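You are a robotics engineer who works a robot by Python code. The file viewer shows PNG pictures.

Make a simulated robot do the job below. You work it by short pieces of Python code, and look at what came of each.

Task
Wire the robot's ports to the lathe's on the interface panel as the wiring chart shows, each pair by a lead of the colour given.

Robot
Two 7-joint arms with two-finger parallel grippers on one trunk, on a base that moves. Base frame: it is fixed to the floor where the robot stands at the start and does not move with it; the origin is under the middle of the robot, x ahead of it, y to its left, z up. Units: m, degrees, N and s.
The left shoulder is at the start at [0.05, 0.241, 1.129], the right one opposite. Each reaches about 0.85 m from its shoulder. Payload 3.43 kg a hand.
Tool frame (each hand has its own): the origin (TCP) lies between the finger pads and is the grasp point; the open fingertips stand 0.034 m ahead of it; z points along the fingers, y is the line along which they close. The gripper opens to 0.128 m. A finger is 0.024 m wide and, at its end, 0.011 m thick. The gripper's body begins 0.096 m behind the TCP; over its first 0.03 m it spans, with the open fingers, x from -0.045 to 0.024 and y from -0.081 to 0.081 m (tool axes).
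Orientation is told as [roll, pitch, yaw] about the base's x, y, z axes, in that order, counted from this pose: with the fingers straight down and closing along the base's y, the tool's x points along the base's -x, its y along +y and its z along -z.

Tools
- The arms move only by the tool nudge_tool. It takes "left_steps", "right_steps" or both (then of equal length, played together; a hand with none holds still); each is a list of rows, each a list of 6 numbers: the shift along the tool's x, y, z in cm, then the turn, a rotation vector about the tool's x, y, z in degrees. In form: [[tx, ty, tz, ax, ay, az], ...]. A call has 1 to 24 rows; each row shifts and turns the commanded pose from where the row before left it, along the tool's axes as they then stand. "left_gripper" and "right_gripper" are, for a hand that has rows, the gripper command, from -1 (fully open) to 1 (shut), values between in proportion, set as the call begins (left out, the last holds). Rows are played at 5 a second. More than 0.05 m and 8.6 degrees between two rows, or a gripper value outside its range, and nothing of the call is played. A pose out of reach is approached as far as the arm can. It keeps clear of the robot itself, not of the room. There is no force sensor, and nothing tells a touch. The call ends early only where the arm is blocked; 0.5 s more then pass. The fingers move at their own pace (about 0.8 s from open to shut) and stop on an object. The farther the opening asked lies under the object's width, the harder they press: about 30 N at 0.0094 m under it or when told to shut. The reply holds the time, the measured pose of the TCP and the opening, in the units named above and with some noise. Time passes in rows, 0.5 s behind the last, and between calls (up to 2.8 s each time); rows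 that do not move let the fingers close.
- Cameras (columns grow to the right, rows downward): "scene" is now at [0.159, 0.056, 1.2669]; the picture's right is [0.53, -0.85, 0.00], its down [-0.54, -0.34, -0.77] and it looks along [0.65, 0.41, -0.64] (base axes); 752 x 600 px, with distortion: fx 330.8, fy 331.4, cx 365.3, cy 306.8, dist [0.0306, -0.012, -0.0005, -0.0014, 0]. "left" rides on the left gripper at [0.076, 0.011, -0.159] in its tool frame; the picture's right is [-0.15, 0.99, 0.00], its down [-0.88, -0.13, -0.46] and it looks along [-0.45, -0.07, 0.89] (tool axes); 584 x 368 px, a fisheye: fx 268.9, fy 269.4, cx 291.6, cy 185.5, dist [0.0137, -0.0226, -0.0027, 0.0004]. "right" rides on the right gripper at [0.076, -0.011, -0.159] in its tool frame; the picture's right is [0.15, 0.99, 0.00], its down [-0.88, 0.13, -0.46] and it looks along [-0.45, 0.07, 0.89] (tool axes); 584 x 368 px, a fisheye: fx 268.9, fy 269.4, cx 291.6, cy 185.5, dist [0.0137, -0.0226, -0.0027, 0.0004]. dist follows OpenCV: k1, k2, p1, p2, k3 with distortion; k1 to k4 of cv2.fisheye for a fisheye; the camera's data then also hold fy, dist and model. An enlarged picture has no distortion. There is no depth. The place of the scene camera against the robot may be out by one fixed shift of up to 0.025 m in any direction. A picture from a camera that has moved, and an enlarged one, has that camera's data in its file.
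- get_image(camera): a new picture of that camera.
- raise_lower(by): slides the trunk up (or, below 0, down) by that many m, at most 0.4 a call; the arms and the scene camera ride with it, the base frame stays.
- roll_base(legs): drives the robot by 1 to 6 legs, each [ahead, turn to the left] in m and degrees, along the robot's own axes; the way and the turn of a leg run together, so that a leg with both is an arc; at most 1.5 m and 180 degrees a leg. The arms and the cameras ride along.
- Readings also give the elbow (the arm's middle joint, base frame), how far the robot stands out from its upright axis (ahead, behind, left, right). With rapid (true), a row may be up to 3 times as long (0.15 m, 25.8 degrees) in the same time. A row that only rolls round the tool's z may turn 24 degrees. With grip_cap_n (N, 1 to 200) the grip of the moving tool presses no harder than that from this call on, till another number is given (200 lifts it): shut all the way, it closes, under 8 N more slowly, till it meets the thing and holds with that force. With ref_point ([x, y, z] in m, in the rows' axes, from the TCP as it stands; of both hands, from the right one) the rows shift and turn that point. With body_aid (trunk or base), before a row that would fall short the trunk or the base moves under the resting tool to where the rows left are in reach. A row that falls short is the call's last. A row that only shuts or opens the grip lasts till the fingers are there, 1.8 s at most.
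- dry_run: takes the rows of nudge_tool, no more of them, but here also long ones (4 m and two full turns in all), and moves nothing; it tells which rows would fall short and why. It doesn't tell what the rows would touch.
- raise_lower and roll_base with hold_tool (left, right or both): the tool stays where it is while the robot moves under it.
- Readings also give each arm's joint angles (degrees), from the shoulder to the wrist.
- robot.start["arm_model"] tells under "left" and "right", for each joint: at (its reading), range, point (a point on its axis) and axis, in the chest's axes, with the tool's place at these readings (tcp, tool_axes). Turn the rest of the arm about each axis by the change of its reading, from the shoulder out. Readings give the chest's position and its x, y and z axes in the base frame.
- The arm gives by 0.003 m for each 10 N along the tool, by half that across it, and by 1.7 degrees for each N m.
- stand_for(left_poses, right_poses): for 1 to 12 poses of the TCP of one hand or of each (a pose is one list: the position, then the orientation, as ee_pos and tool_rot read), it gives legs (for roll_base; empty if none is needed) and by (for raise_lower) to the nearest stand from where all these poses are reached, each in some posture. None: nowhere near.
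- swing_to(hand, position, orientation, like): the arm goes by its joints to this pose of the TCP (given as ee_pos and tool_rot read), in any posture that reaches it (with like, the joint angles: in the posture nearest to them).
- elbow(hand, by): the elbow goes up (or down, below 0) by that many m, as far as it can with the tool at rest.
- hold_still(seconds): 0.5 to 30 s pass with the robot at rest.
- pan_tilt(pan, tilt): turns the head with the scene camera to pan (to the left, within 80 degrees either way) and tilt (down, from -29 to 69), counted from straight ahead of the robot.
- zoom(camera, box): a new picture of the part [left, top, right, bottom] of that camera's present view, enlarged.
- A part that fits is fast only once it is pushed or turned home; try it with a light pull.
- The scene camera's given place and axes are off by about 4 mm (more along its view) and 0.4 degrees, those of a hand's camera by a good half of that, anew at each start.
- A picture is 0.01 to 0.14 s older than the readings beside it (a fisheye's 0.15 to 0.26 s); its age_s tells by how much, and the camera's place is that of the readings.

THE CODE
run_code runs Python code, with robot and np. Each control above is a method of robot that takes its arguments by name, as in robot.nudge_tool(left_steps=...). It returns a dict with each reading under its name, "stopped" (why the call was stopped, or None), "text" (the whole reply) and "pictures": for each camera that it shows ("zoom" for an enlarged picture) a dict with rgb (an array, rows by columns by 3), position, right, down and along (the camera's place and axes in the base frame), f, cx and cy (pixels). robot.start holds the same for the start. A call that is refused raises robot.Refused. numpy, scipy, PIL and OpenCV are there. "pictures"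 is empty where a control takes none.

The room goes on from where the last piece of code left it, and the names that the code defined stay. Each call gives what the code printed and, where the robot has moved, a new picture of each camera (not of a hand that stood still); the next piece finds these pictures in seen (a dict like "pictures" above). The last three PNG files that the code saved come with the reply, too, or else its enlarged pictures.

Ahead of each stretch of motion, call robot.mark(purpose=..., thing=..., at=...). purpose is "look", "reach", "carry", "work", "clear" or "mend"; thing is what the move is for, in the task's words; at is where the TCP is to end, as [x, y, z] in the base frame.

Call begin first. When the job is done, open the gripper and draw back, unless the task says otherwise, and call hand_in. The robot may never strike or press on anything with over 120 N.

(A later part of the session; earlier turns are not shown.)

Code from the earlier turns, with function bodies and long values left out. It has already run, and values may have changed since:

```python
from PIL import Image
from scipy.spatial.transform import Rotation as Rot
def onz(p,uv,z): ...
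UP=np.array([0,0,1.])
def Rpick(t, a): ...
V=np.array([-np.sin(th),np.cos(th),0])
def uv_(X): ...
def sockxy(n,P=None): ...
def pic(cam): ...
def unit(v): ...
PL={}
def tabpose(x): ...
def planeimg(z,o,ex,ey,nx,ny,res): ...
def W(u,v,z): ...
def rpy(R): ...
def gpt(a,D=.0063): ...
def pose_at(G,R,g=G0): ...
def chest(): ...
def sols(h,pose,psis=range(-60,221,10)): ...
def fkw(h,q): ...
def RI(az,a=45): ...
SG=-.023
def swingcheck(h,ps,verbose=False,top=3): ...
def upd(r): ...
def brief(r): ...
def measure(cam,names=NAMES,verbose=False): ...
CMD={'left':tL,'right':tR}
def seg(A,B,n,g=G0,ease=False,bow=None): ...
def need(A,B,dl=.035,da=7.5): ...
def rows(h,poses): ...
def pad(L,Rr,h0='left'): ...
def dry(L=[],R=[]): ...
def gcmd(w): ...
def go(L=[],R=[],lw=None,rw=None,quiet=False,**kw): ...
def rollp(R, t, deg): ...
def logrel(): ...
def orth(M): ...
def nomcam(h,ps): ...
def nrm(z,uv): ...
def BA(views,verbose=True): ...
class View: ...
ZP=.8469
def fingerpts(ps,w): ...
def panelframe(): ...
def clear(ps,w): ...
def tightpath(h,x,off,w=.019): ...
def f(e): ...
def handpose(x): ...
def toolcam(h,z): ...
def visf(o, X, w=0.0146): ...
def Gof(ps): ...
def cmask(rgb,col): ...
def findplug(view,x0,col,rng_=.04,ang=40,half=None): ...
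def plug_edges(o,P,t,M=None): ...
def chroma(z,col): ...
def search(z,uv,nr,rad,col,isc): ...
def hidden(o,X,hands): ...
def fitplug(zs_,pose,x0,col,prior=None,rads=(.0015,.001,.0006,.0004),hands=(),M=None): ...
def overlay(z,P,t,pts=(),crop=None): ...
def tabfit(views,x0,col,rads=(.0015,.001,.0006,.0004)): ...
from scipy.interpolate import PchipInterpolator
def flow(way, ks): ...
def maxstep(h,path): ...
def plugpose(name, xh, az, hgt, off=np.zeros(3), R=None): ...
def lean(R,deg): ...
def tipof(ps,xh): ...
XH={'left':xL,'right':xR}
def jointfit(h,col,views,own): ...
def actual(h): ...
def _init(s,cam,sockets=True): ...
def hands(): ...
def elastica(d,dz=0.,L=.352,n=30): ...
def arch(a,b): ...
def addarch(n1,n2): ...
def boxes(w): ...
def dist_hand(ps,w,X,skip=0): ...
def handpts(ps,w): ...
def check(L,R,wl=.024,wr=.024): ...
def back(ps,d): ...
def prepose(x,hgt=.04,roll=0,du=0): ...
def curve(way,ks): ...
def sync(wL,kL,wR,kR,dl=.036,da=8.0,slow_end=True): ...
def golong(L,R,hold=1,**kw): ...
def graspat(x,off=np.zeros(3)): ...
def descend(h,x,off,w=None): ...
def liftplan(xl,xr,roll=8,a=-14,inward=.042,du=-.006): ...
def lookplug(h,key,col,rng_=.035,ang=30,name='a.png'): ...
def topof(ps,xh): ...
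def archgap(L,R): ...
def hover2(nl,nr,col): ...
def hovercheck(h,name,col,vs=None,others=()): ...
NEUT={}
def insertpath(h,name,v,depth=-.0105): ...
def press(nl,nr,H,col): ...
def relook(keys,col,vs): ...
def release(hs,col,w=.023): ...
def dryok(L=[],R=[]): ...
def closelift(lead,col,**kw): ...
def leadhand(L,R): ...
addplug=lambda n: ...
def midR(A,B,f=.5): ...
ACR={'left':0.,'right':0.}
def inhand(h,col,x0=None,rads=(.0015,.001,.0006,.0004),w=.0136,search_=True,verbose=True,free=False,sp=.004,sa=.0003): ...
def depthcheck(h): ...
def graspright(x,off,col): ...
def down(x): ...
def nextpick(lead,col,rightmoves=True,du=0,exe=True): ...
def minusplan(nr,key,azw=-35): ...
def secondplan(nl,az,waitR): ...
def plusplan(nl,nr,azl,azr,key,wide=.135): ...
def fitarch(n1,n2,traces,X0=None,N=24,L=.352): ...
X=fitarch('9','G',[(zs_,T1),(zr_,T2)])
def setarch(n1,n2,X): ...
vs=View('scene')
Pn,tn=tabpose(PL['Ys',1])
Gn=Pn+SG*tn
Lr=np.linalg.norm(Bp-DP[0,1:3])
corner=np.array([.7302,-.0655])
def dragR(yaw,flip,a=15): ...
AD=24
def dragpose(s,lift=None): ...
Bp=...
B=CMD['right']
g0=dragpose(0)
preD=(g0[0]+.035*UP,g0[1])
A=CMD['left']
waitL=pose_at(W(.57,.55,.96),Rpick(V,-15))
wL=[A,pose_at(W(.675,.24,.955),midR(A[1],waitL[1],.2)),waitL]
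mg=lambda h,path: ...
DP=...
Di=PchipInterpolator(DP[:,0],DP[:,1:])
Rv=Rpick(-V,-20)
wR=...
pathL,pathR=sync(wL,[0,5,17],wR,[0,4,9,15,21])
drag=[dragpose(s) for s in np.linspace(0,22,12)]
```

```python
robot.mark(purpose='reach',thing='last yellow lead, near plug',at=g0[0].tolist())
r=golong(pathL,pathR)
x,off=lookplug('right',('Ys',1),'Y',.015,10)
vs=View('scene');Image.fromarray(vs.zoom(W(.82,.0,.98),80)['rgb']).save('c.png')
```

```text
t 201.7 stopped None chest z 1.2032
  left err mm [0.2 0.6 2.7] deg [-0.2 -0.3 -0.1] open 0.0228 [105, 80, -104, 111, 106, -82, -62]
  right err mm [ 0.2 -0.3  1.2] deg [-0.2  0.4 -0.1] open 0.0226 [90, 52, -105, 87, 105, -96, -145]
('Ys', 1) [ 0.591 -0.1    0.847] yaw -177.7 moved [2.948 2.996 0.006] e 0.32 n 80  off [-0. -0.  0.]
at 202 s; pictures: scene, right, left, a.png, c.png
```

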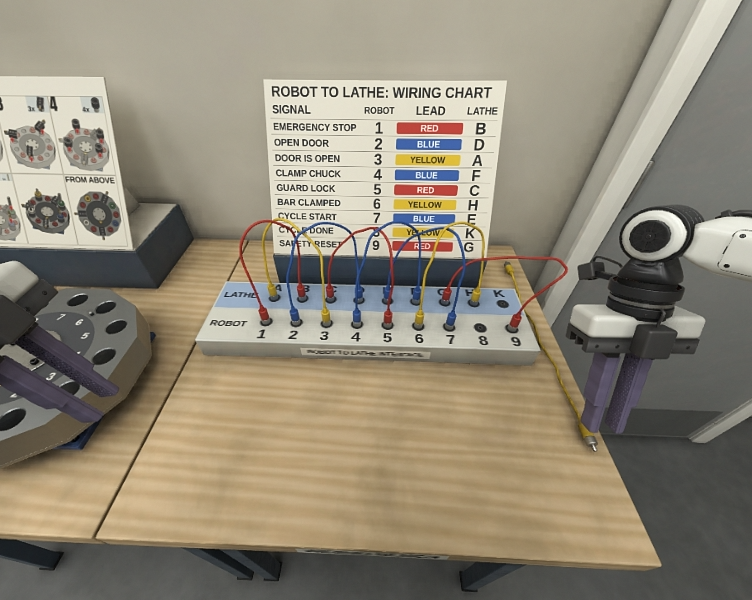

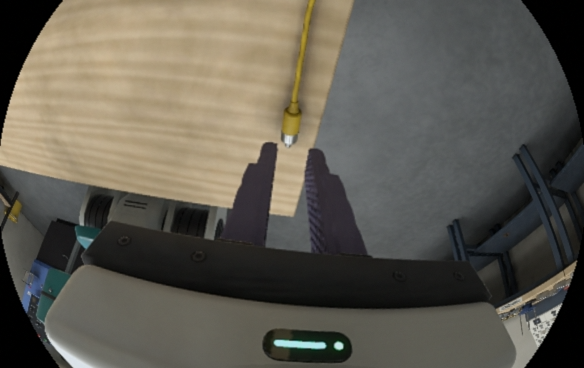

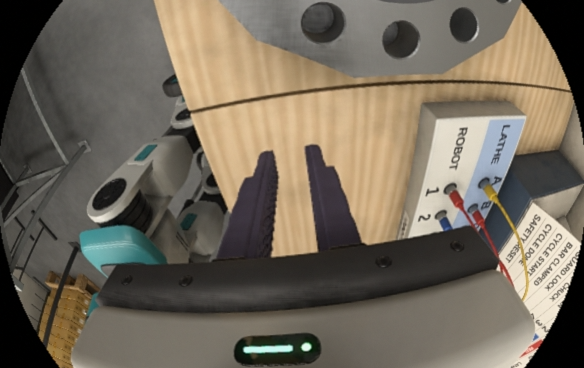

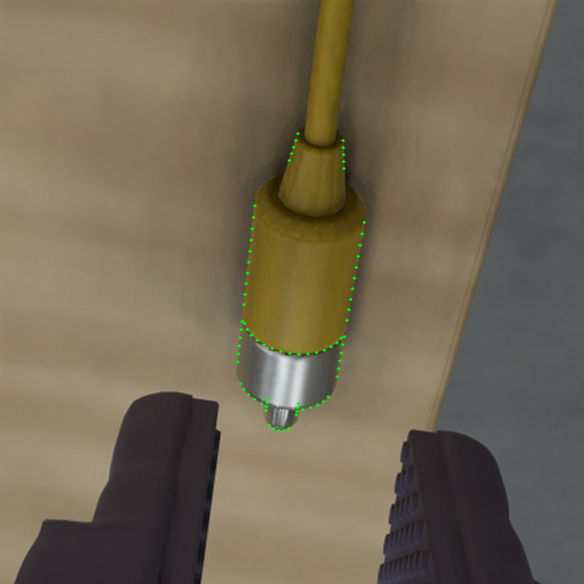

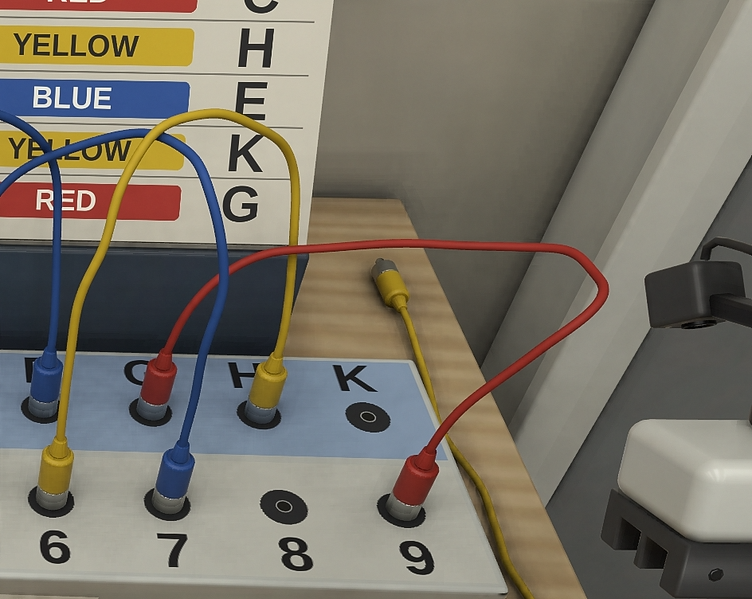

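```python
zs_=vs.zoom(W(.82,.0,.98),80)
T1=[(167,350),(190,312),(230,272),(280,252),(340,246),(410,243),(480,245),(550,248),(585,260),(603,290),(585,315),(545,345),(500,378),(460,412),(433,448)]
X9=fitarch('9','G',[(zs_,T1)],X0=X);print(np.array([uv_(p) for p in X9[::2]]));setarch('9','G',X9)
x0=np.r_[Pn,np.arctan2(tn[1],tn[0])]
xs,e,n,zz=tabfit([vs],x0,'Y');print('scene',uv_(1e3*(xs[:3]-Pn)),e,n)
print('camera place vs commanded',uv_(1e3*(pic('right')['position']-nomcam('right',CMD['right'])[0])))
Image.fromarray(overlay(zz[0],*tabpose(xs))).save('a.png')
for a_ in(24,18,12):
    R_,g_=dragR(0,1,a_);print(a_,int(1e3*dist_hand(pose_at(Gn,R_,g_),.023,X9)))
```

```text
[[ 0.778 -0.028  0.926]
 [ 0.777 -0.034  0.954]
 [ 0.778 -0.048  0.98 ]
 [ 0.787 -0.07   0.997]
 [ 0.809 -0.087  1.003]
 [ 0.836 -0.083  0.997]
 [ 0.854 -0.062  0.987]
 [ 0.863 -0.035  0.981]
 [ 0.865 -0.006  0.978]
 [ 0.863  0.024  0.976]
 [ 0.858  0.052  0.969]
 [ 0.849  0.072  0.952]
 [ 0.843  0.084  0.926]]
scene [ 0.084 -0.098 -0.001] 0.33602050068765443 61
camera place vs commanded [-1.024 -0.049 -2.323]
24 4
18 26
12 45
at 202 s; pictures: a.png
```

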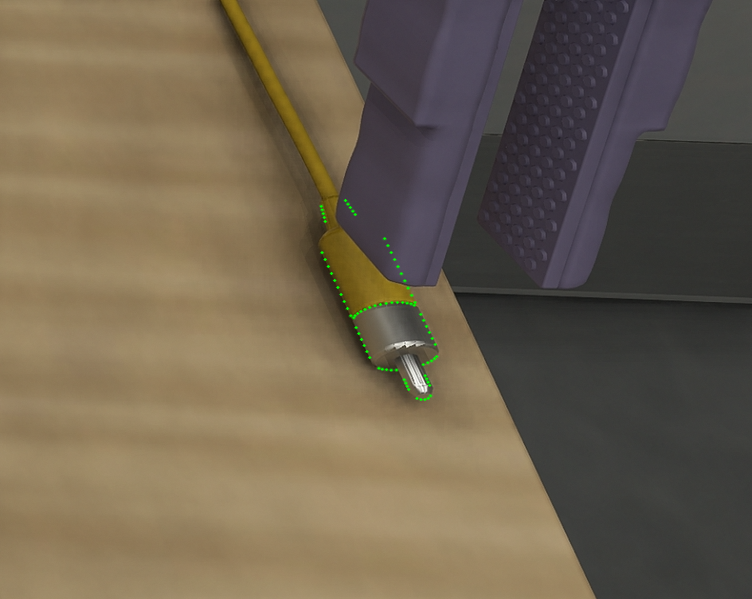

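```python
PL['Ys',1]=xs
DP[0,1:3]=uv_(Gn)[:2]+[.0005,.0008];Di=PchipInterpolator(DP[:,0],DP[:,1:])
def dragpose(s):
    u_,v_,yw=Di(s);a=19+6*np.interp(s,[0,4,15,20],[0,1,1,0]);R_=dragR(yw,1,a)[0];g_=dragR(0,1,19)[1]
    return pose_at(W(u_,v_,ZP+.009*min(1,s/1.2,(22-s)/1.2)),R_,g_)
g0=dragpose(0);mid=(g0[0]+.014*UP,g0[1])
robot.mark(purpose='reach',thing='last yellow lead, near plug',at=g0[0].tolist())
r=go(R=seg(CMD['right'],mid,3)+[(g0[0]+.006*UP,g0[1]),(g0[0]+.0015*UP,g0[1]),g0,g0])
v=View('right',False);Image.fromarray(v.zoom(Gn,46)['rgb']).save('a.png')
```

```text
t 203.3 stopped None chest z 1.2032
  right err mm [-1.3 -0.2 -1.5] deg [-0.2 -0.  -0.1] open 0.0226 [87, 55, -105, 92, 99, -88, -143]
at 203 s; pictures: scene, right, a.png
```

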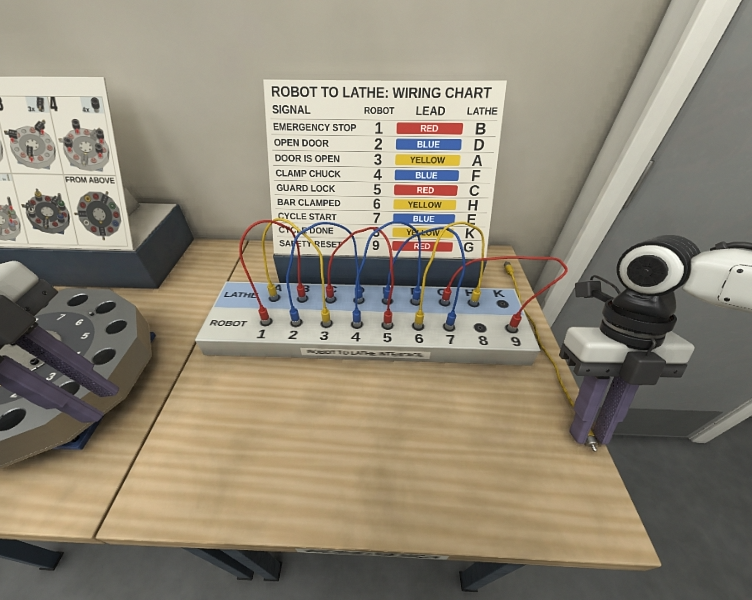

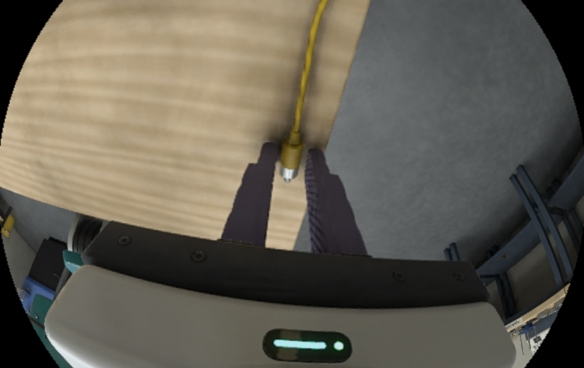

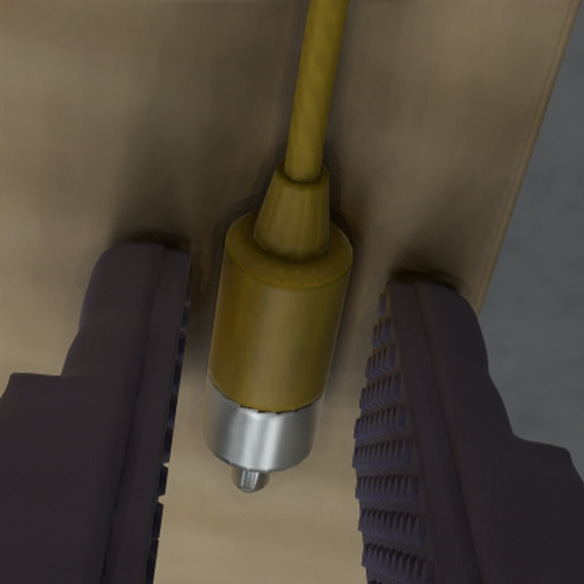

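```python
r=go(R=[CMD['right']],rw=0);assert .012<r['right_opening']<.0155
def dragrows(s0,s1,dl=.028,da=6.5):
    ss=np.linspace(s0,s1,200);ps=[dragpose(s) for s in ss]
    c=np.r_[0,np.cumsum([max(np.linalg.norm(a[0]-b[0])/dl,np.degrees(Rot.from_matrix(a[1].T@b[1]).magnitude())/da) for a,b in zip(ps[:-1],ps[1:])])]
    m=(c[1:]+c[:-1])/2;c=np.r_[0,np.cumsum(np.diff(c)*(1+1.2*np.exp(-m/.8)+1.2*np.exp(-(c[-1]-m)/.8)))]
    n=int(np.ceil(c[-1]));return [dragpose(s) for s in np.interp(np.arange(1,n+1)/n*c[-1],c,ss)]
p1=dragrows(0,13);p2=dragrows(13,22);print(len(p1),len(p2))
if dryok(R=p1+p2):
    robot.mark(purpose='carry',thing='last yellow lead to the front of the bench',at=p2[-1][0].tolist())
    r=golong([],p1,hold=0)
    v=View('scene',False);Image.fromarray(v.zoom(W(.72,-.06,.86),60)['rgb']).save('a.png')
```

```text
t 204.1 stopped None chest z 1.2032
  right err mm [-1.3 -0.3 -1.6] deg [-0.2 -0.  -0.1] open 0.0141 [87, 55, -105, 92, 99, -88, -143]
16 15
t 207.8 stopped None chest z 1.2066
  right err mm [-1.6 -1.  -0.4] deg [0.1 0.3 0.1] open 0.014 [81, 56, -108, 139, 86, -59, -48]
at 208 s; pictures: scene, right, a.png
```

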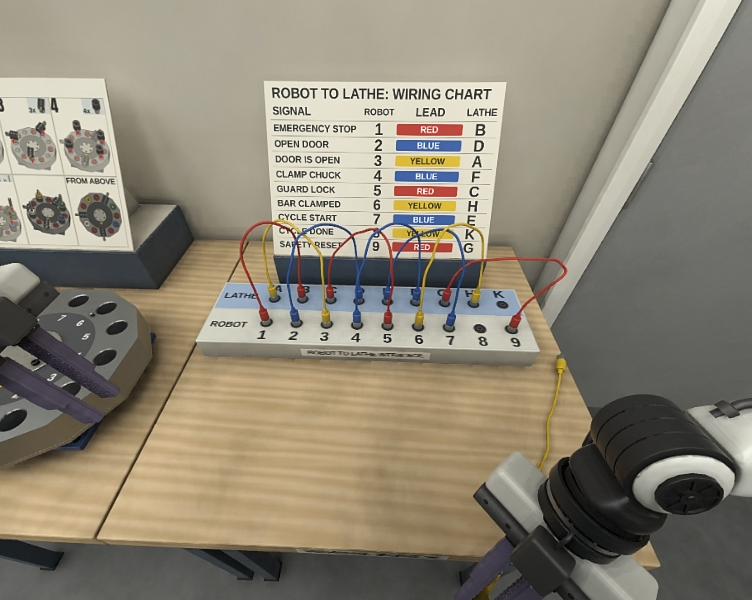

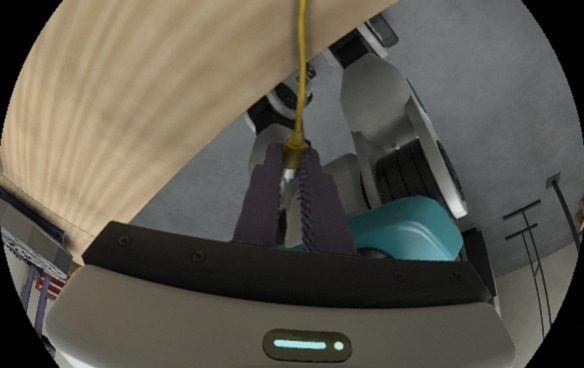

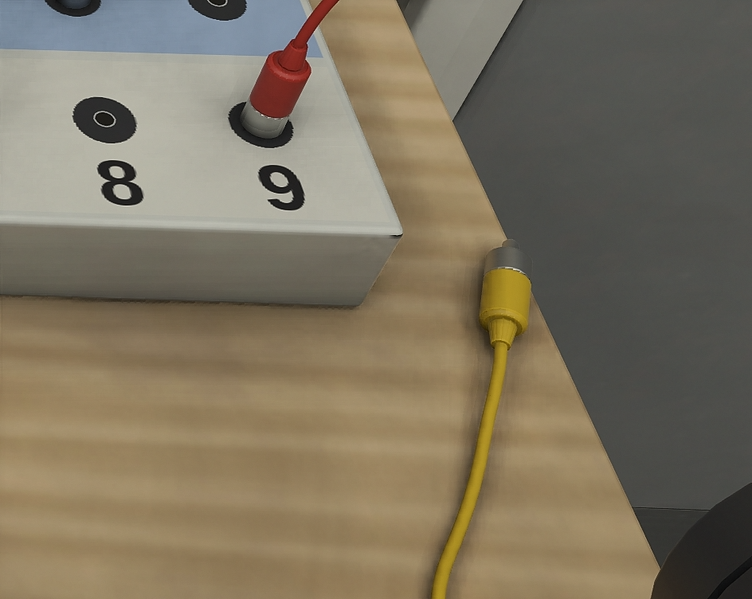

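```python
Di0=Di;Yw=PchipInterpolator([13,15,17.5,22],[-52,-49,-56,-71])
Di=lambda s:np.r_[Di0(s)[:2],Yw(s)]
p2=dragrows(13,22)
if dryok(R=p2):
    r=golong([],p2,hold=1)
    vs=View('scene');Image.fromarray(vs.zoom(W(.62,.15,.86),120)['rgb']).save('a.png')
```

```text
t 211.4 stopped None chest z 1.1999
  right err mm [ 0.7 -2.3 -1.2] deg [0.1 0.  0. ] open 0.014 [81, -11, -98, 73, 91, -64, -26]
at 211 s; pictures: scene, right, a.png
```

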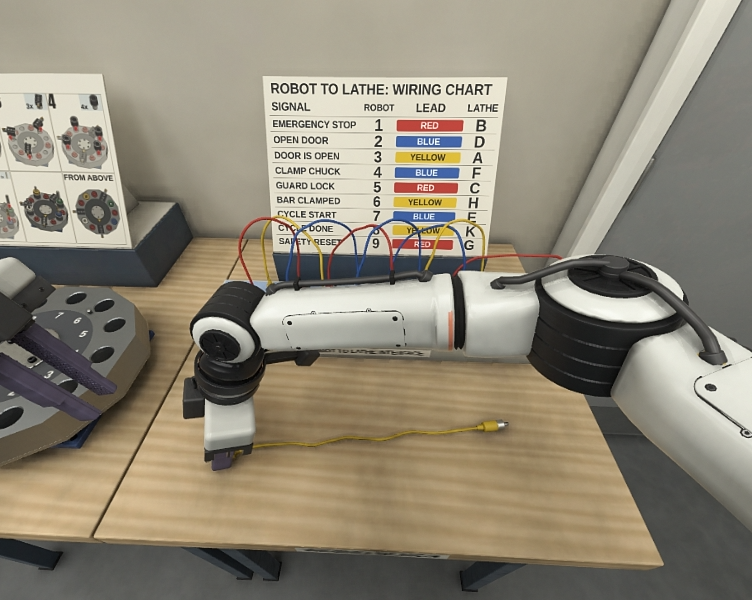

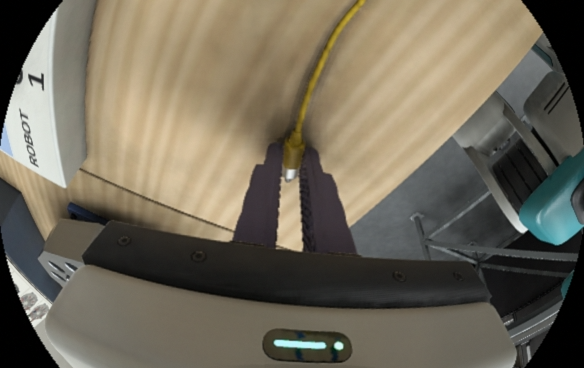

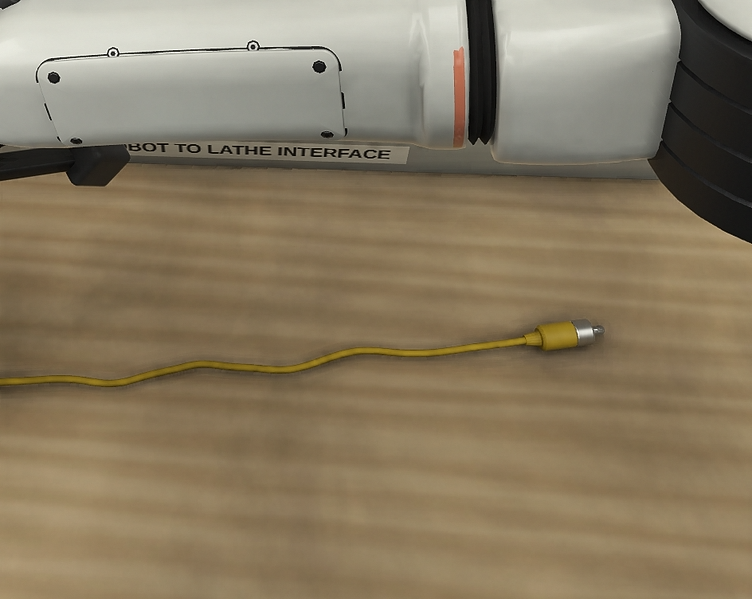

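```python
Pb=onz(vs.fix(vs.b),(499,425),ZP);xb=findplug(vs,np.r_[Pb,np.radians(9.4-80)],'Y',.02,20)
xb,e,n,zz=tabfit([vs],xb,'Y');PL['Z',1]=xb;print(uv_(xb[:3]),np.degrees(xb[3])-9.4,e,n)
ta=Rot.from_rotvec(UP*np.radians(-76)).as_matrix()@tn;PL['Z',0]=np.r_[W(.555,.423,ZP)-SG*ta,np.arctan2(ta[1],ta[0])]
B=CMD['right'];P,t=tabpose(xb);waitR=pose_at(P+.011*t+(.94-ZP)*UP,Rpick(t,5))
wR=[B,pose_at(Gof(B)+.035*UP-.008*V,B[1]),pose_at(W(.585,.22,.935),midR(B[1],waitR[1])),waitR]
preL=prepose(PL['Z',0],.04)
pathL,pathR=sync([CMD['left'],preL],[6,18],wR,[0,3,9,15]);check(pathL,pathR);print(mg('left',pathL[::2]))
robot.mark(purpose='clear',thing='last yellow lead',at=wR[1][0].tolist())
r=go(R=[B],rw=.023)
if r['right_opening']>.02 and dryok(pathL,pathR):
    robot.mark(purpose='reach',thing='yellow lead, left plug',at=graspat(PL['Z',0])[0].tolist())
    r=golong(pathL,pathR)
    x,off=lookplug('left',('Z',0),'Y',.025,25)
```

```text
[0.612 0.021 0.847] -80.34197423366699 0.4381487242743785 77
arch L [195, 195, 195, 195, 187, 175, 162, 149, 135, 124, 116, 112, 111, 113, 111, 104, 101]
arch R [118, 121, 119, 116, 117, 112, 110, 108, 108, 101, 99, 102, 104, 107, 107, 107, 107]
hands [106, 121, 144, 170, 186, 198, 212, 224, 233, 231, 221, 212, 207, 201, 162, 133, 113]
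table/panel [41.  68.6] [22.3 90.5] steps (np.float64(1.8), np.float64(6.3)) (np.float64(3.5), np.float64(2.2))
[32, 32, 30, 26, 24, 25, 20, 20, 15]
t 212.1 stopped None chest z 1.1999
  right err mm [ 0.9 -2.3 -1.2] deg [0.1 0.  0. ] open 0.023 [81, -11, -98, 73, 91, -64, -26]
t 216.2 stopped None chest z 1.1969
  left err mm [0.1 0.6 1.4] deg [ 0.2 -0.2 -0.1] open 0.0228 [97, 11, -120, 97, 98, -106, 6]
  right err mm [ 0.7 -1.   0.6] deg [ 0.   0.2 -0.2] open 0.023 [102, 48, -102, 114, 93, -88, -32]
('Z', 0) [0.548 0.445 0.847] yaw 103.0 moved [-1.443  0.268  0.004] e 0.61 n 78  off [-0.  0.  0.]
at 216 s; pictures: scene, right, left, a.png
```

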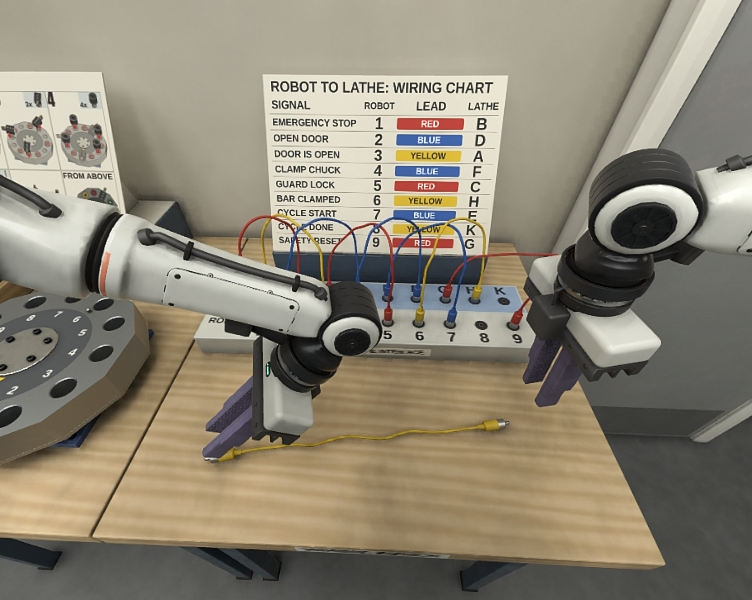

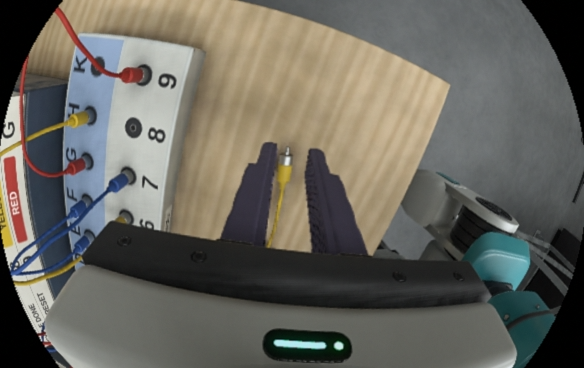

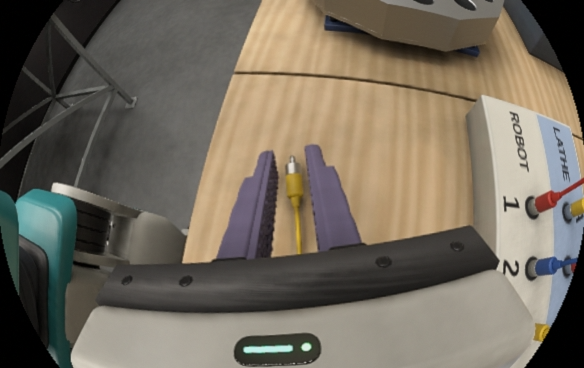

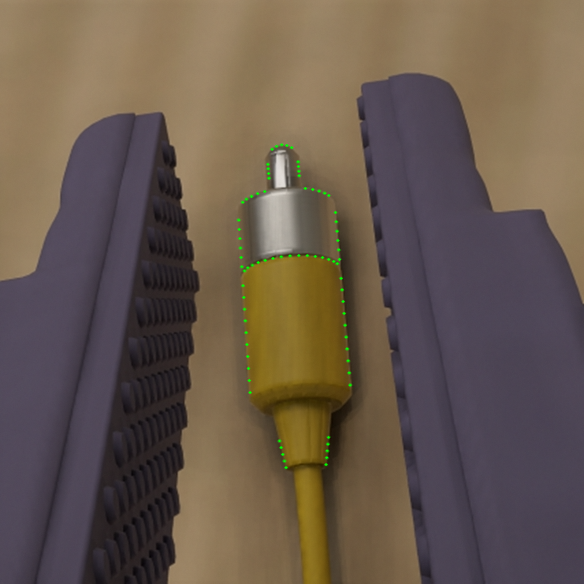

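```python
robot.mark(purpose='reach',thing='yellow lead, left plug',at=graspat(x)[0].tolist())
r=go(descend('left',x,.0008*UP));ACR['left']=0;depthcheck('left')
x,off=closelift('Z','Y',roll=0,du=0,inward=.032)
```

```text
t 217.4 stopped None chest z 1.1969
  left err mm [ 0.9 -0.4  1.1] deg [ 0.3 -0.1  0.2] open 0.0228 [92, 10, -122, 95, 94, -103, 6]
left across by sockets () 0.8, by reading -0.3
t 218.2 stopped None chest z 1.1969
  left err mm [ 0.9 -0.4  1.1] deg [ 0.3 -0.1  0.2] open 0.0137 [92, 10, -122, 95, 94, -103, 6]
left in hand: along -0.2 across -0.2 y 0.3 mm; pitch 45.1 yaw 0.3; e 0.37 n 46
arch L [108, 112, 120, 123, 127, 128, 129, 130, 132, 132]
arch R [107, 106, 99, 96, 95, 95, 96, 97, 97, 97]
hands [129, 143, 135, 119, 117, 129, 135, 133, 125, 103]
table/panel [14.2 70.3] [41.  64.6] steps (np.float64(1.5), np.float64(7.8)) (np.float64(1.3), np.float64(7.0))
t 220.8 stopped None chest z 1.1985
  left err mm [0.9 2.3 1.6] deg [-0.   0.1 -0.2] open 0.0137 [97, 61, -108, 126, 90, -65, -15]
  right err mm [ 0.7 -0.8  1.2] deg [ 0.1  0.3 -0.1] open 0.023 [98, 6, -121, 98, 88, -104, -8]
('Z', 1) [0.612 0.018 0.847] yaw -78.5 moved [-0.265 -2.966  0.007] e 0.96 n 78 8K off [-0.155 -0.395  0.022]
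at 221 s; pictures: scene, right, left, b.png, a.png
```

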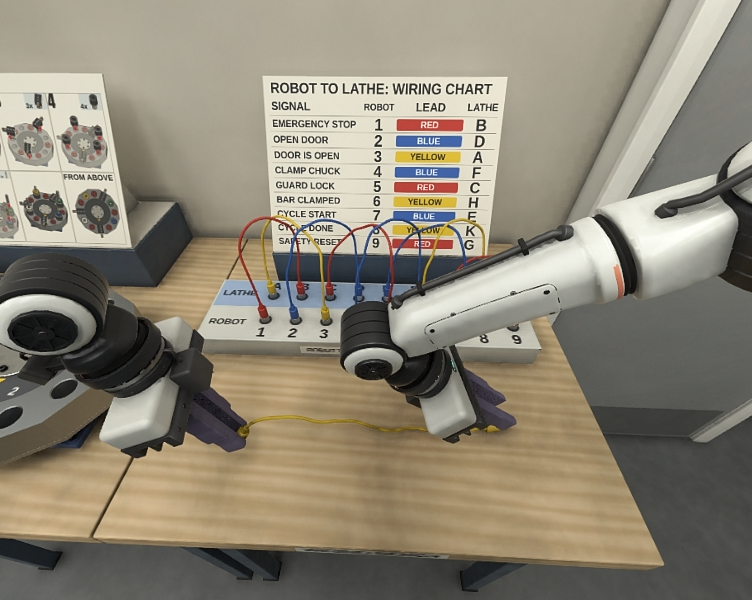

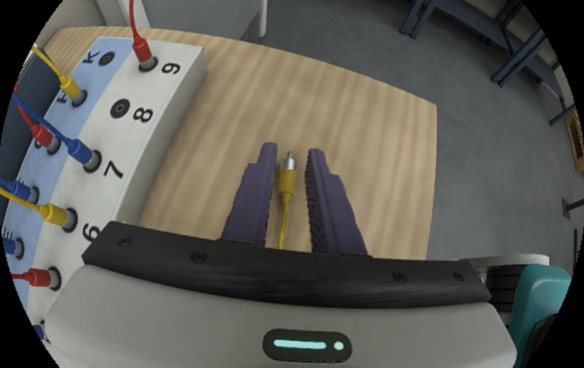

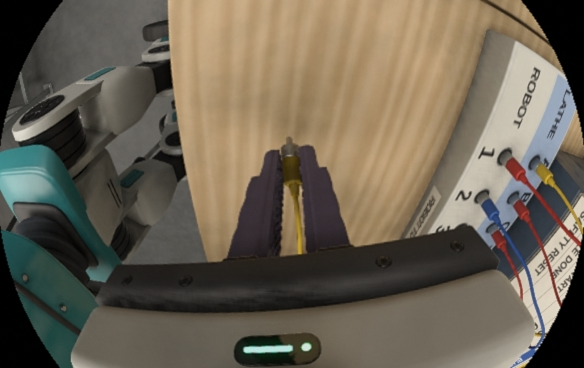

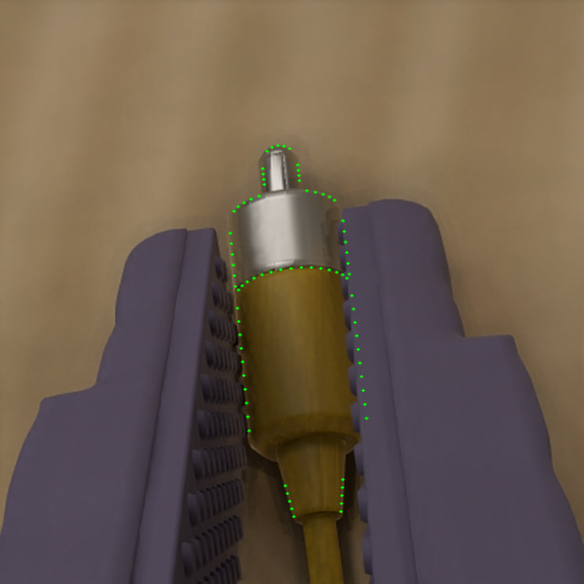

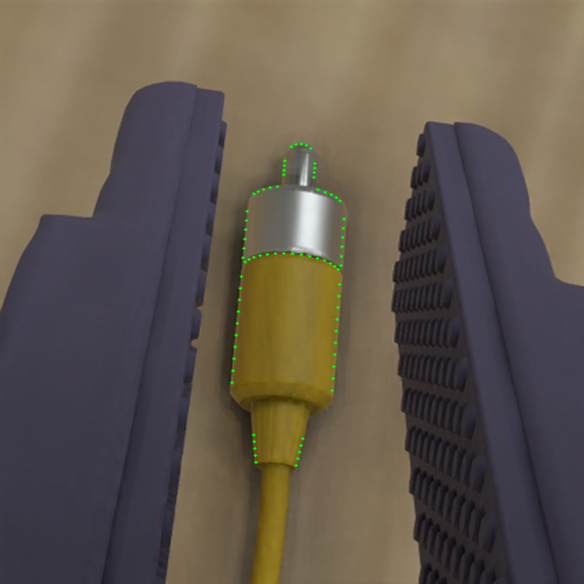

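```python
graspright(x,off,'Y')
hovL=plugpose('8',XH['left'],-26,.017);hovR=plugpose('K',XH['right'],70,.016);vL=sockxy('8')@V
A=CMD['right'];P,t=tabpose(PL['Z',1])
wR=[A,pose_at(Gof(A)-.005*t+.022*UP,Rpick(t,38)),pose_at(W(.655,-.08,.955),Rpick(-V,-12)),pose_at(W(.76,-.17,.985),RI(62)),pose_at(W(.845,-.165,.968),RI(58)),pose_at(W(.868,-.10,.943),RI(62)),pose_at(W(.853,-.042,.931),RI(68)),hovR]
A=CMD['left']
wL=[A,pose_at(Gof(A)+.006*UP-.006*V,A[1]),pose_at(W(.615,.185,.95),RI(-66,53)),pose_at(W(.68,.05,.985),RI(-42)),pose_at(W(.73,.025,.985),RI(-32)),pose_at(W(.752,vL,.97),RI(-28)),pose_at(W(.774,vL,.948),RI(-26)),hovL]
ks=[0,2,9,15,19,22,25,27]
pathL,pathR=sync(wL,ks,wR,ks,dl=.033);check(pathL,pathR,.0146,.0146);archgap(pathL,pathR);leadhand(pathL,pathR);print(dryok(pathL,pathR),len(pathL))
print(mg('right',pathR[::2]),mg('left',pathL[::2]))
```

```text
t 222.0 stopped None chest z 1.1985
  right err mm [-1.1 -2.4  2.2] deg [-0.2  0.2 -0.2] open 0.023 [94, 5, -124, 96, 84, -101, -8]
t 222.8 stopped None chest z 1.1985
  right err mm [-1.  -2.4  2.2] deg [-0.2  0.2 -0.2] open 0.0137 [94, 5, -124, 96, 84, -101, -8]
right across by sockets (8K) -1.6, by reading -2.2
right in hand: along -0.2 across -1.6 y -0.1 mm; pitch 45.0 yaw -0.2; e 0.61 n 42
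arch L [133, 133, 134, 135, 136, 134, 130, 129, 123, 122, 121, 113, 101, 87, 74, 64, 55, 48, 43, 36, 29, 25, 24]
arch R [100, 99, 93, 90, 94, 100, 96, 98, 102, 100, 96, 94, 93, 93, 81, 74, 70, 56, 39, 22, 10, 3, 5]
hands [112, 138, 173, 213, 236, 254, 266, 254, 242, 232, 224, 217, 210, 203, 199, 196, 188, 169, 150, 123, 94, 69, 57]
table/panel [51.4 22.8] [16.7 21.8] steps (np.float64(3.2), np.float64(5.7)) (np.float64(3.2), np.float64(7.8))
lead to arches ['d0.32', 'd0.31', 'd0.30', 169, 162, 152, 134, 128, 116, 116, 105, 103, 99, 94, 86, 78, 73, 52, 33, 20, 7, 13, 13]
lead to hand bodies ['-', '-', '-', '-', '-', 44, 50, 56, 63, 69, 74, 79, 83, 84, 83, 79, 75, 70, 66, 62, 59, 57, 50]
True 23
[19, 23, 29, 34, 32, 38, 38, 41, 42, 42, 44, 44] [17, 17, 18, 20, 23, 27, 32, 27, 20, 18, 17, 16]
at 223 s; pictures: scene, right, a.png
```

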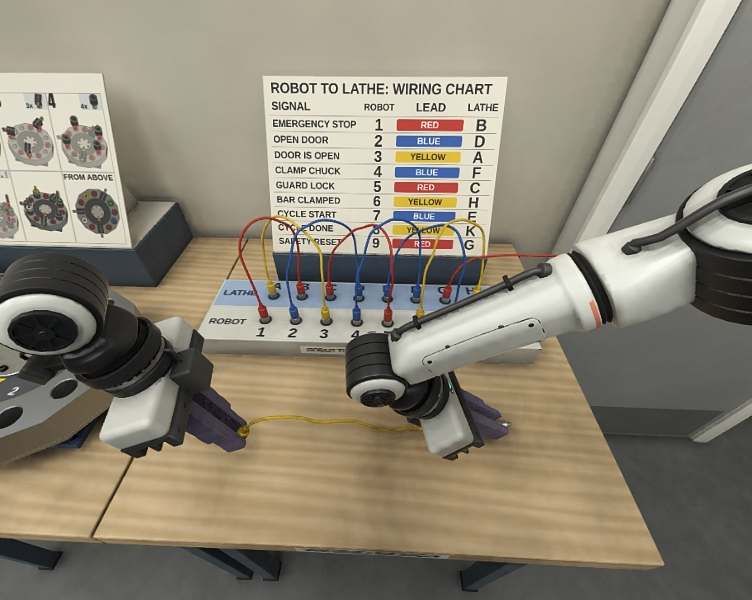

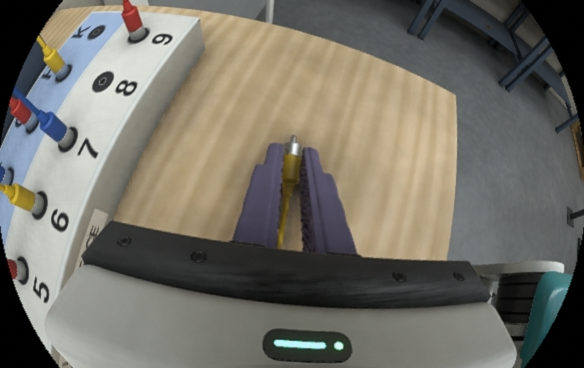

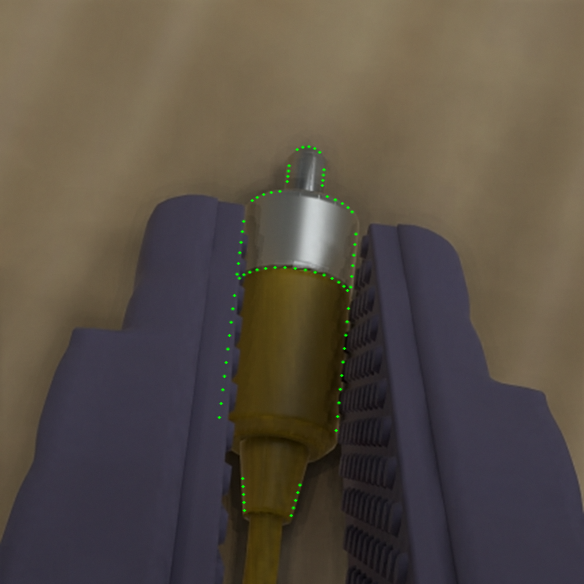

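```python
print(len(pathL), len(pathR))
print({h:(np.round(uv_(CMD[h][0]),4)) for h in CMD})
print([np.round(uv_(p[0]),3).tolist() for p in pathL])
print([np.round(uv_(p[0]),3).tolist() for p in pathR])
```

```text
23 23
{'left': array([0.557, 0.406, 0.923]), 'right': array([0.604, 0.056, 0.873])}
[[0.557, 0.402, 0.927], [0.558, 0.393, 0.932], [0.562, 0.371, 0.938], [0.569, 0.343, 0.944], [0.576, 0.312, 0.95], [0.584, 0.281, 0.955], [0.592, 0.25, 0.961], [0.601, 0.22, 0.966], [0.611, 0.19, 0.973], [0.618, 0.165, 0.979], [0.625, 0.141, 0.985], [0.633, 0.119, 0.991], [0.642, 0.096, 0.996], [0.656, 0.072, 1.0], [0.674, 0.057, 1.001], [0.69, 0.047, 1.001], [0.709, 0.039, 1.0], [0.719, 0.039, 0.995], [0.726, 0.041, 0.988], [0.737, 0.04, 0.979], [0.746, 0.04, 0.971], [0.753, 0.04, 0.956], [0.755, 0.04, 0.94]]
[[0.604, 0.058, 0.89], [0.605, 0.053, 0.907], [0.609, 0.036, 0.923], [0.616, 0.014, 0.937], [0.623, -0.011, 0.95], [0.631, -0.035, 0.961], [0.64, -0.06, 0.971], [0.65, -0.084, 0.979], [0.662, -0.106, 0.986], [0.674, -0.126, 0.99], [0.686, -0.145, 0.994], [0.699, -0.161, 0.997], [0.715, -0.177, 0.999], [0.741, -0.192, 1.0], [0.773, -0.195, 0.999], [0.804, -0.194, 0.993], [0.833, -0.186, 0.982], [0.845, -0.159, 0.97], [0.854, -0.13, 0.961], [0.855, -0.102, 0.954], [0.849, -0.078, 0.95], [0.839, -0.06, 0.944], [0.833, -0.054, 0.939]]
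at 223 s; pictures: none, as the robot has not moved
```

```python
robot.mark(purpose='carry',thing='yellow lead to ports 8 and K',at=pathR[-1][0].tolist())
r=golong(pathL,pathR)
H,vs=hover2('8','K','Y')
z=vs.zoom(W(.82,.0,.98),80)
print(type(z))
```

```text
t 228.1 stopped None chest z 1.1995
  left err mm [-0.3  1.6  1.7] deg [-0.1 -0.  -0.2] open 0.0137 [82, -6, -97, 76, 41, -60, 70]
  right err mm [ 0.1 -1.9 -1.3] deg [0.1 0.2 0.1] open 0.0137 [82, 47, -95, 54, 138, -62, -78]
left in hand: along -0.3 across 0.1 y 0.0 mm; pitch 44.7 yaw -0.1; e 0.76 n 45
  8 sockets 8 tool-cmd [-0.3  1.4  1.9] tip-socket [-0.8  1.1  9.4] shoulder h 19.0 tilt [-0.4 -0.3]
right in hand: along 0.2 across -1.7 y -0.1 mm; pitch 45.0 yaw 0.1; e 0.56 n 48
  K sockets K tool-cmd [ 0.2 -1.6 -0.6] tip-socket [-0.  -1.3  5.5] shoulder h 15.1 tilt [-0.3  0.4]
<class 'dict'>
at 228 s; pictures: scene, right, left, a.png, b.png
```

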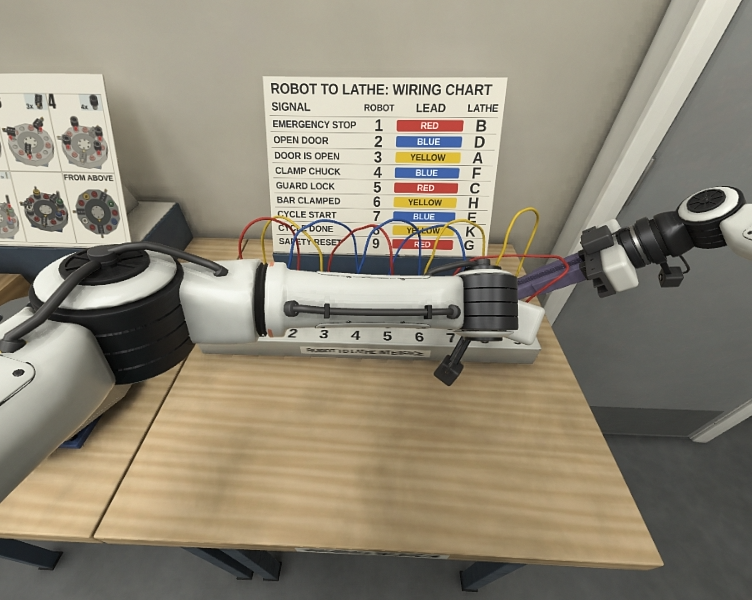

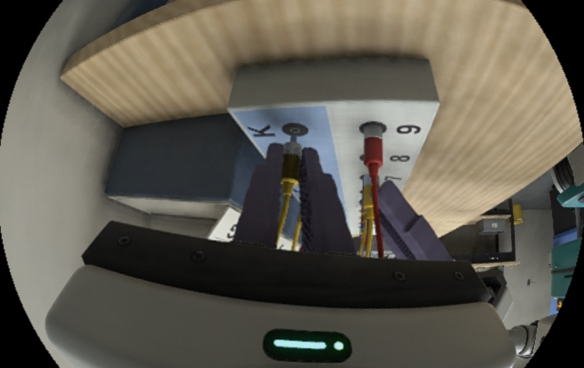

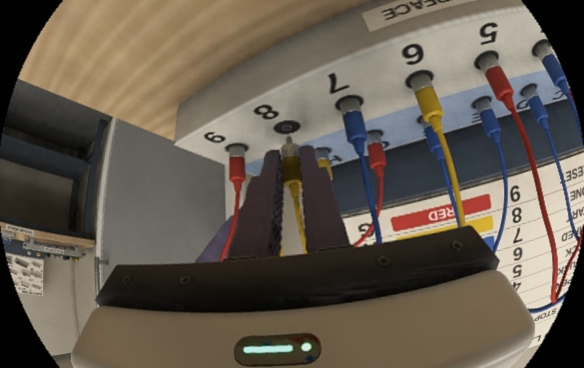

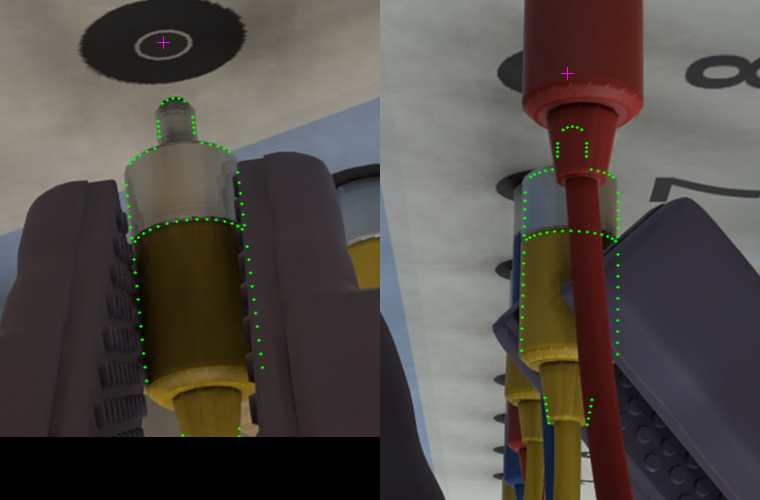

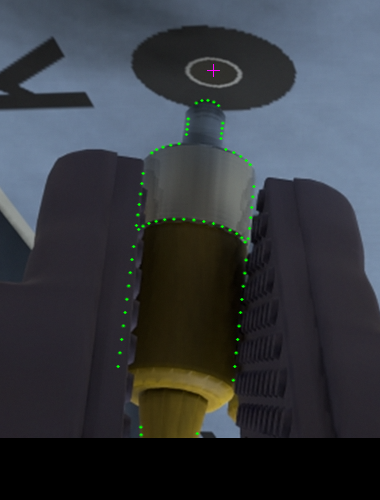

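```python
H2,vs=press('8','K',H,'Y')
```

```text
t 230.2 stopped None chest z 1.2
  left err mm [-0.3  1.1 11.2] deg [-0.2 -1.4 -0.1] open 0.0137 [79, -7, -99, 74, 37, -58, 72]
  right err mm [-0.7 -1.6  9.6] deg [ 0.9 -0.7 -0.2] open 0.0137 [79, 47, -94, 53, 138, -60, -80]
left in hand: along -0.3 across -0.0 y 0.0 mm; pitch 44.9 yaw 0.1; e 0.38 n 31
  8 sockets  tool-cmd [-0.3  1.1 11.2] tip-socket [  0.1  -0.  -10.4] shoulder h -0.8 tilt [ 1.1 -0.1]
right in hand: along -0.3 across -1.7 y 0.0 mm; pitch 45.1 yaw -0.0; e 0.38 n 31
  K sockets  tool-cmd [-0.7 -1.6  9.6] tip-socket [-0.6 -0.6 -9.2] shoulder h 0.4 tilt [0.8 0.3]
at 230 s; pictures: scene, right, left, a.png, b.png
```

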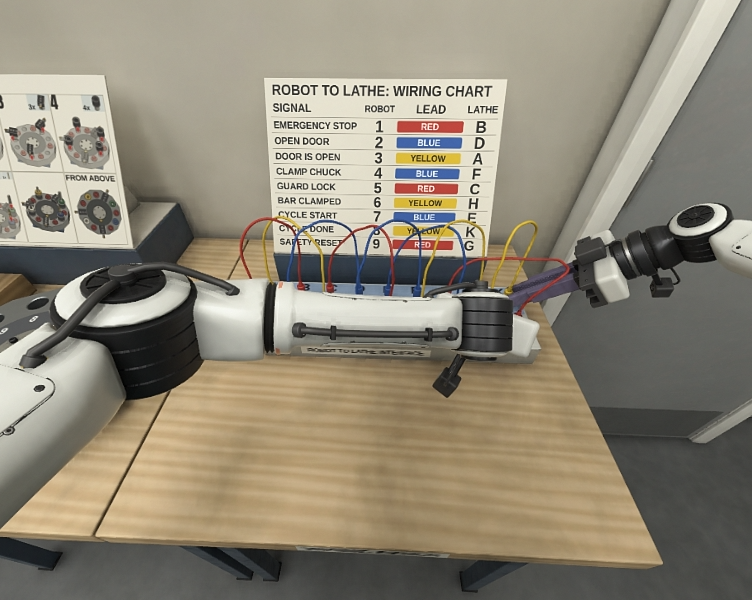

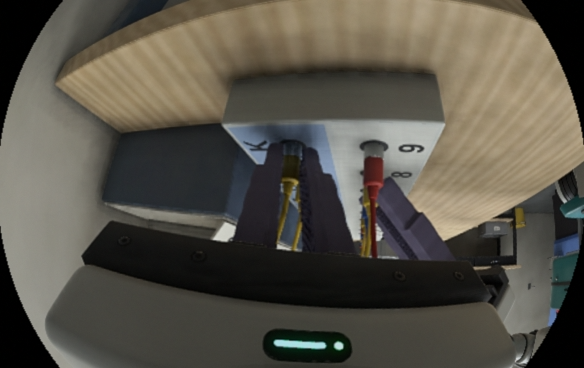

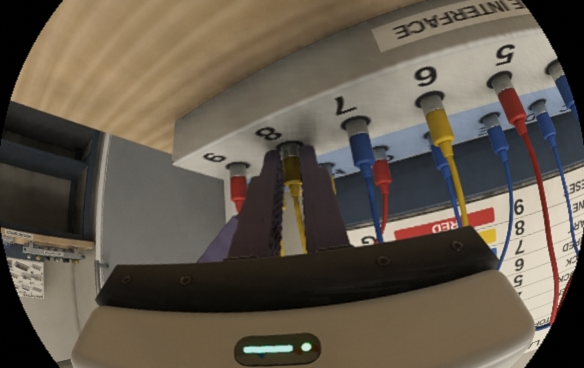

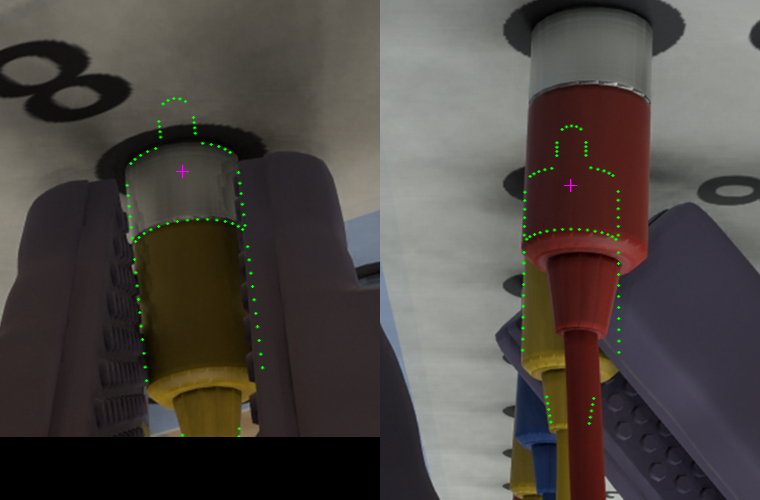

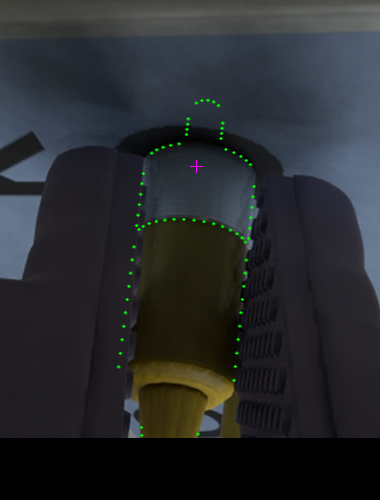

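```python
z=robot.zoom(camera='scene',box=[440,190,650,360])
Image.fromarray(z['pictures']['zoom']['rgb']).save('a.png')
for h in CMD: print(h, np.round(uv_(NEUT[h][0]),4), np.round(uv_(Gof(NEUT[h])),4) if True else '')
```

```text
left [0.755 0.038 0.921] [0.779 0.027 0.905]
right [ 0.833 -0.053  0.924] [ 0.842 -0.028  0.908]
at 230 s; pictures: a.png
```

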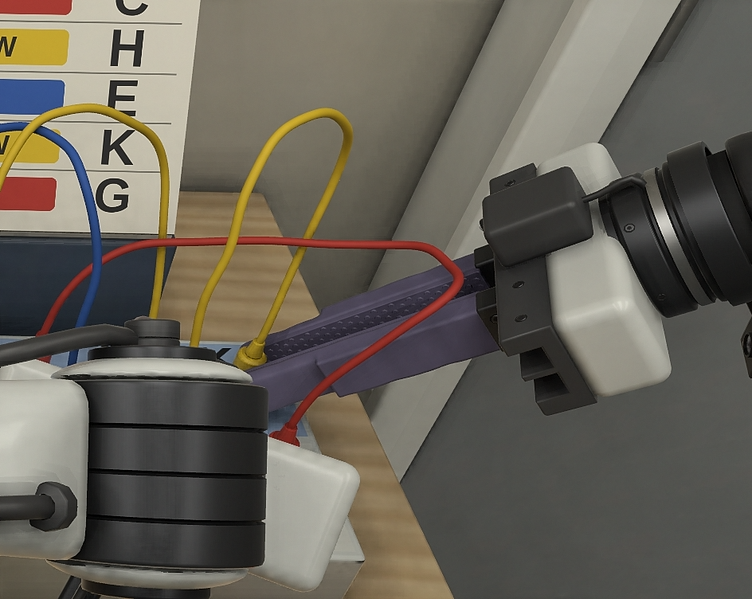

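```python
release(['left','right'],'Y')
A=CMD['left'];B=CMD['right']
pL=seg(A,back(A,.05),3)
Bt=(back(B,.045)[0]-.008*UP,B[1])
pR=seg(B,Bt,3)
r=golong(pL,pR,hold=1)
z=robot.zoom(camera='scene',box=[420,190,650,370])
Image.fromarray(z['pictures']['zoom']['rgb']).save('a.png')
for h,n,fn in(('left','8','b.png'),('right','K','c.png')):
    v=View(h); zz=v.zoom(sockxy(n)+.012*UP,45)
    print(zz.keys() if isinstance(zz,dict) else type(zz))
    Image.fromarray(zz['rgb']).save(fn)
```

```text
t 231.1 stopped None chest z 1.2002
  left err mm [0.4 1.  0.5] deg [ 0.2  0.  -0.3] open 0.0137 [80, -7, -98, 74, 39, -59, 70]
  right err mm [-0.8 -0.  -2. ] deg [-0.  -0.1  0.1] open 0.0137 [81, 47, -97, 54, 138, -59, -79]
t 231.9 stopped None chest z 1.2007
  left err mm [-0.3  0.4  3. ] deg [ 0.2  0.  -0.2] open 0.0225 [80, -7, -98, 74, 39, -59, 70]
  right err mm [-2.6 -2.7 -0.3] deg [-0.1  0.1 -0. ] open 0.0227 [81, 47, -97, 55, 138, -59, -79]
t 233.2 stopped None chest z 1.2006
  left err mm [ 0.5 -0.3  1.5] deg [ 0.2  0.  -0.3] open 0.0225 [83, -3, -97, 86, 40, -66, 74]
  right err mm [-1.8 -2.8 -0.4] deg [-0.1  0.1 -0. ] open 0.0227 [83, 51, -96, 56, 137, -63, -79]
dict_keys(['position', 'right', 'down', 'along', 'f', 'cx', 'cy', 'age_s', 'rgb'])
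dict_keys(['position', 'right', 'down', 'along', 'f', 'cx', 'cy', 'age_s', 'rgb'])
at 233 s; pictures: scene, right, left, a.png, b.png, c.png
```

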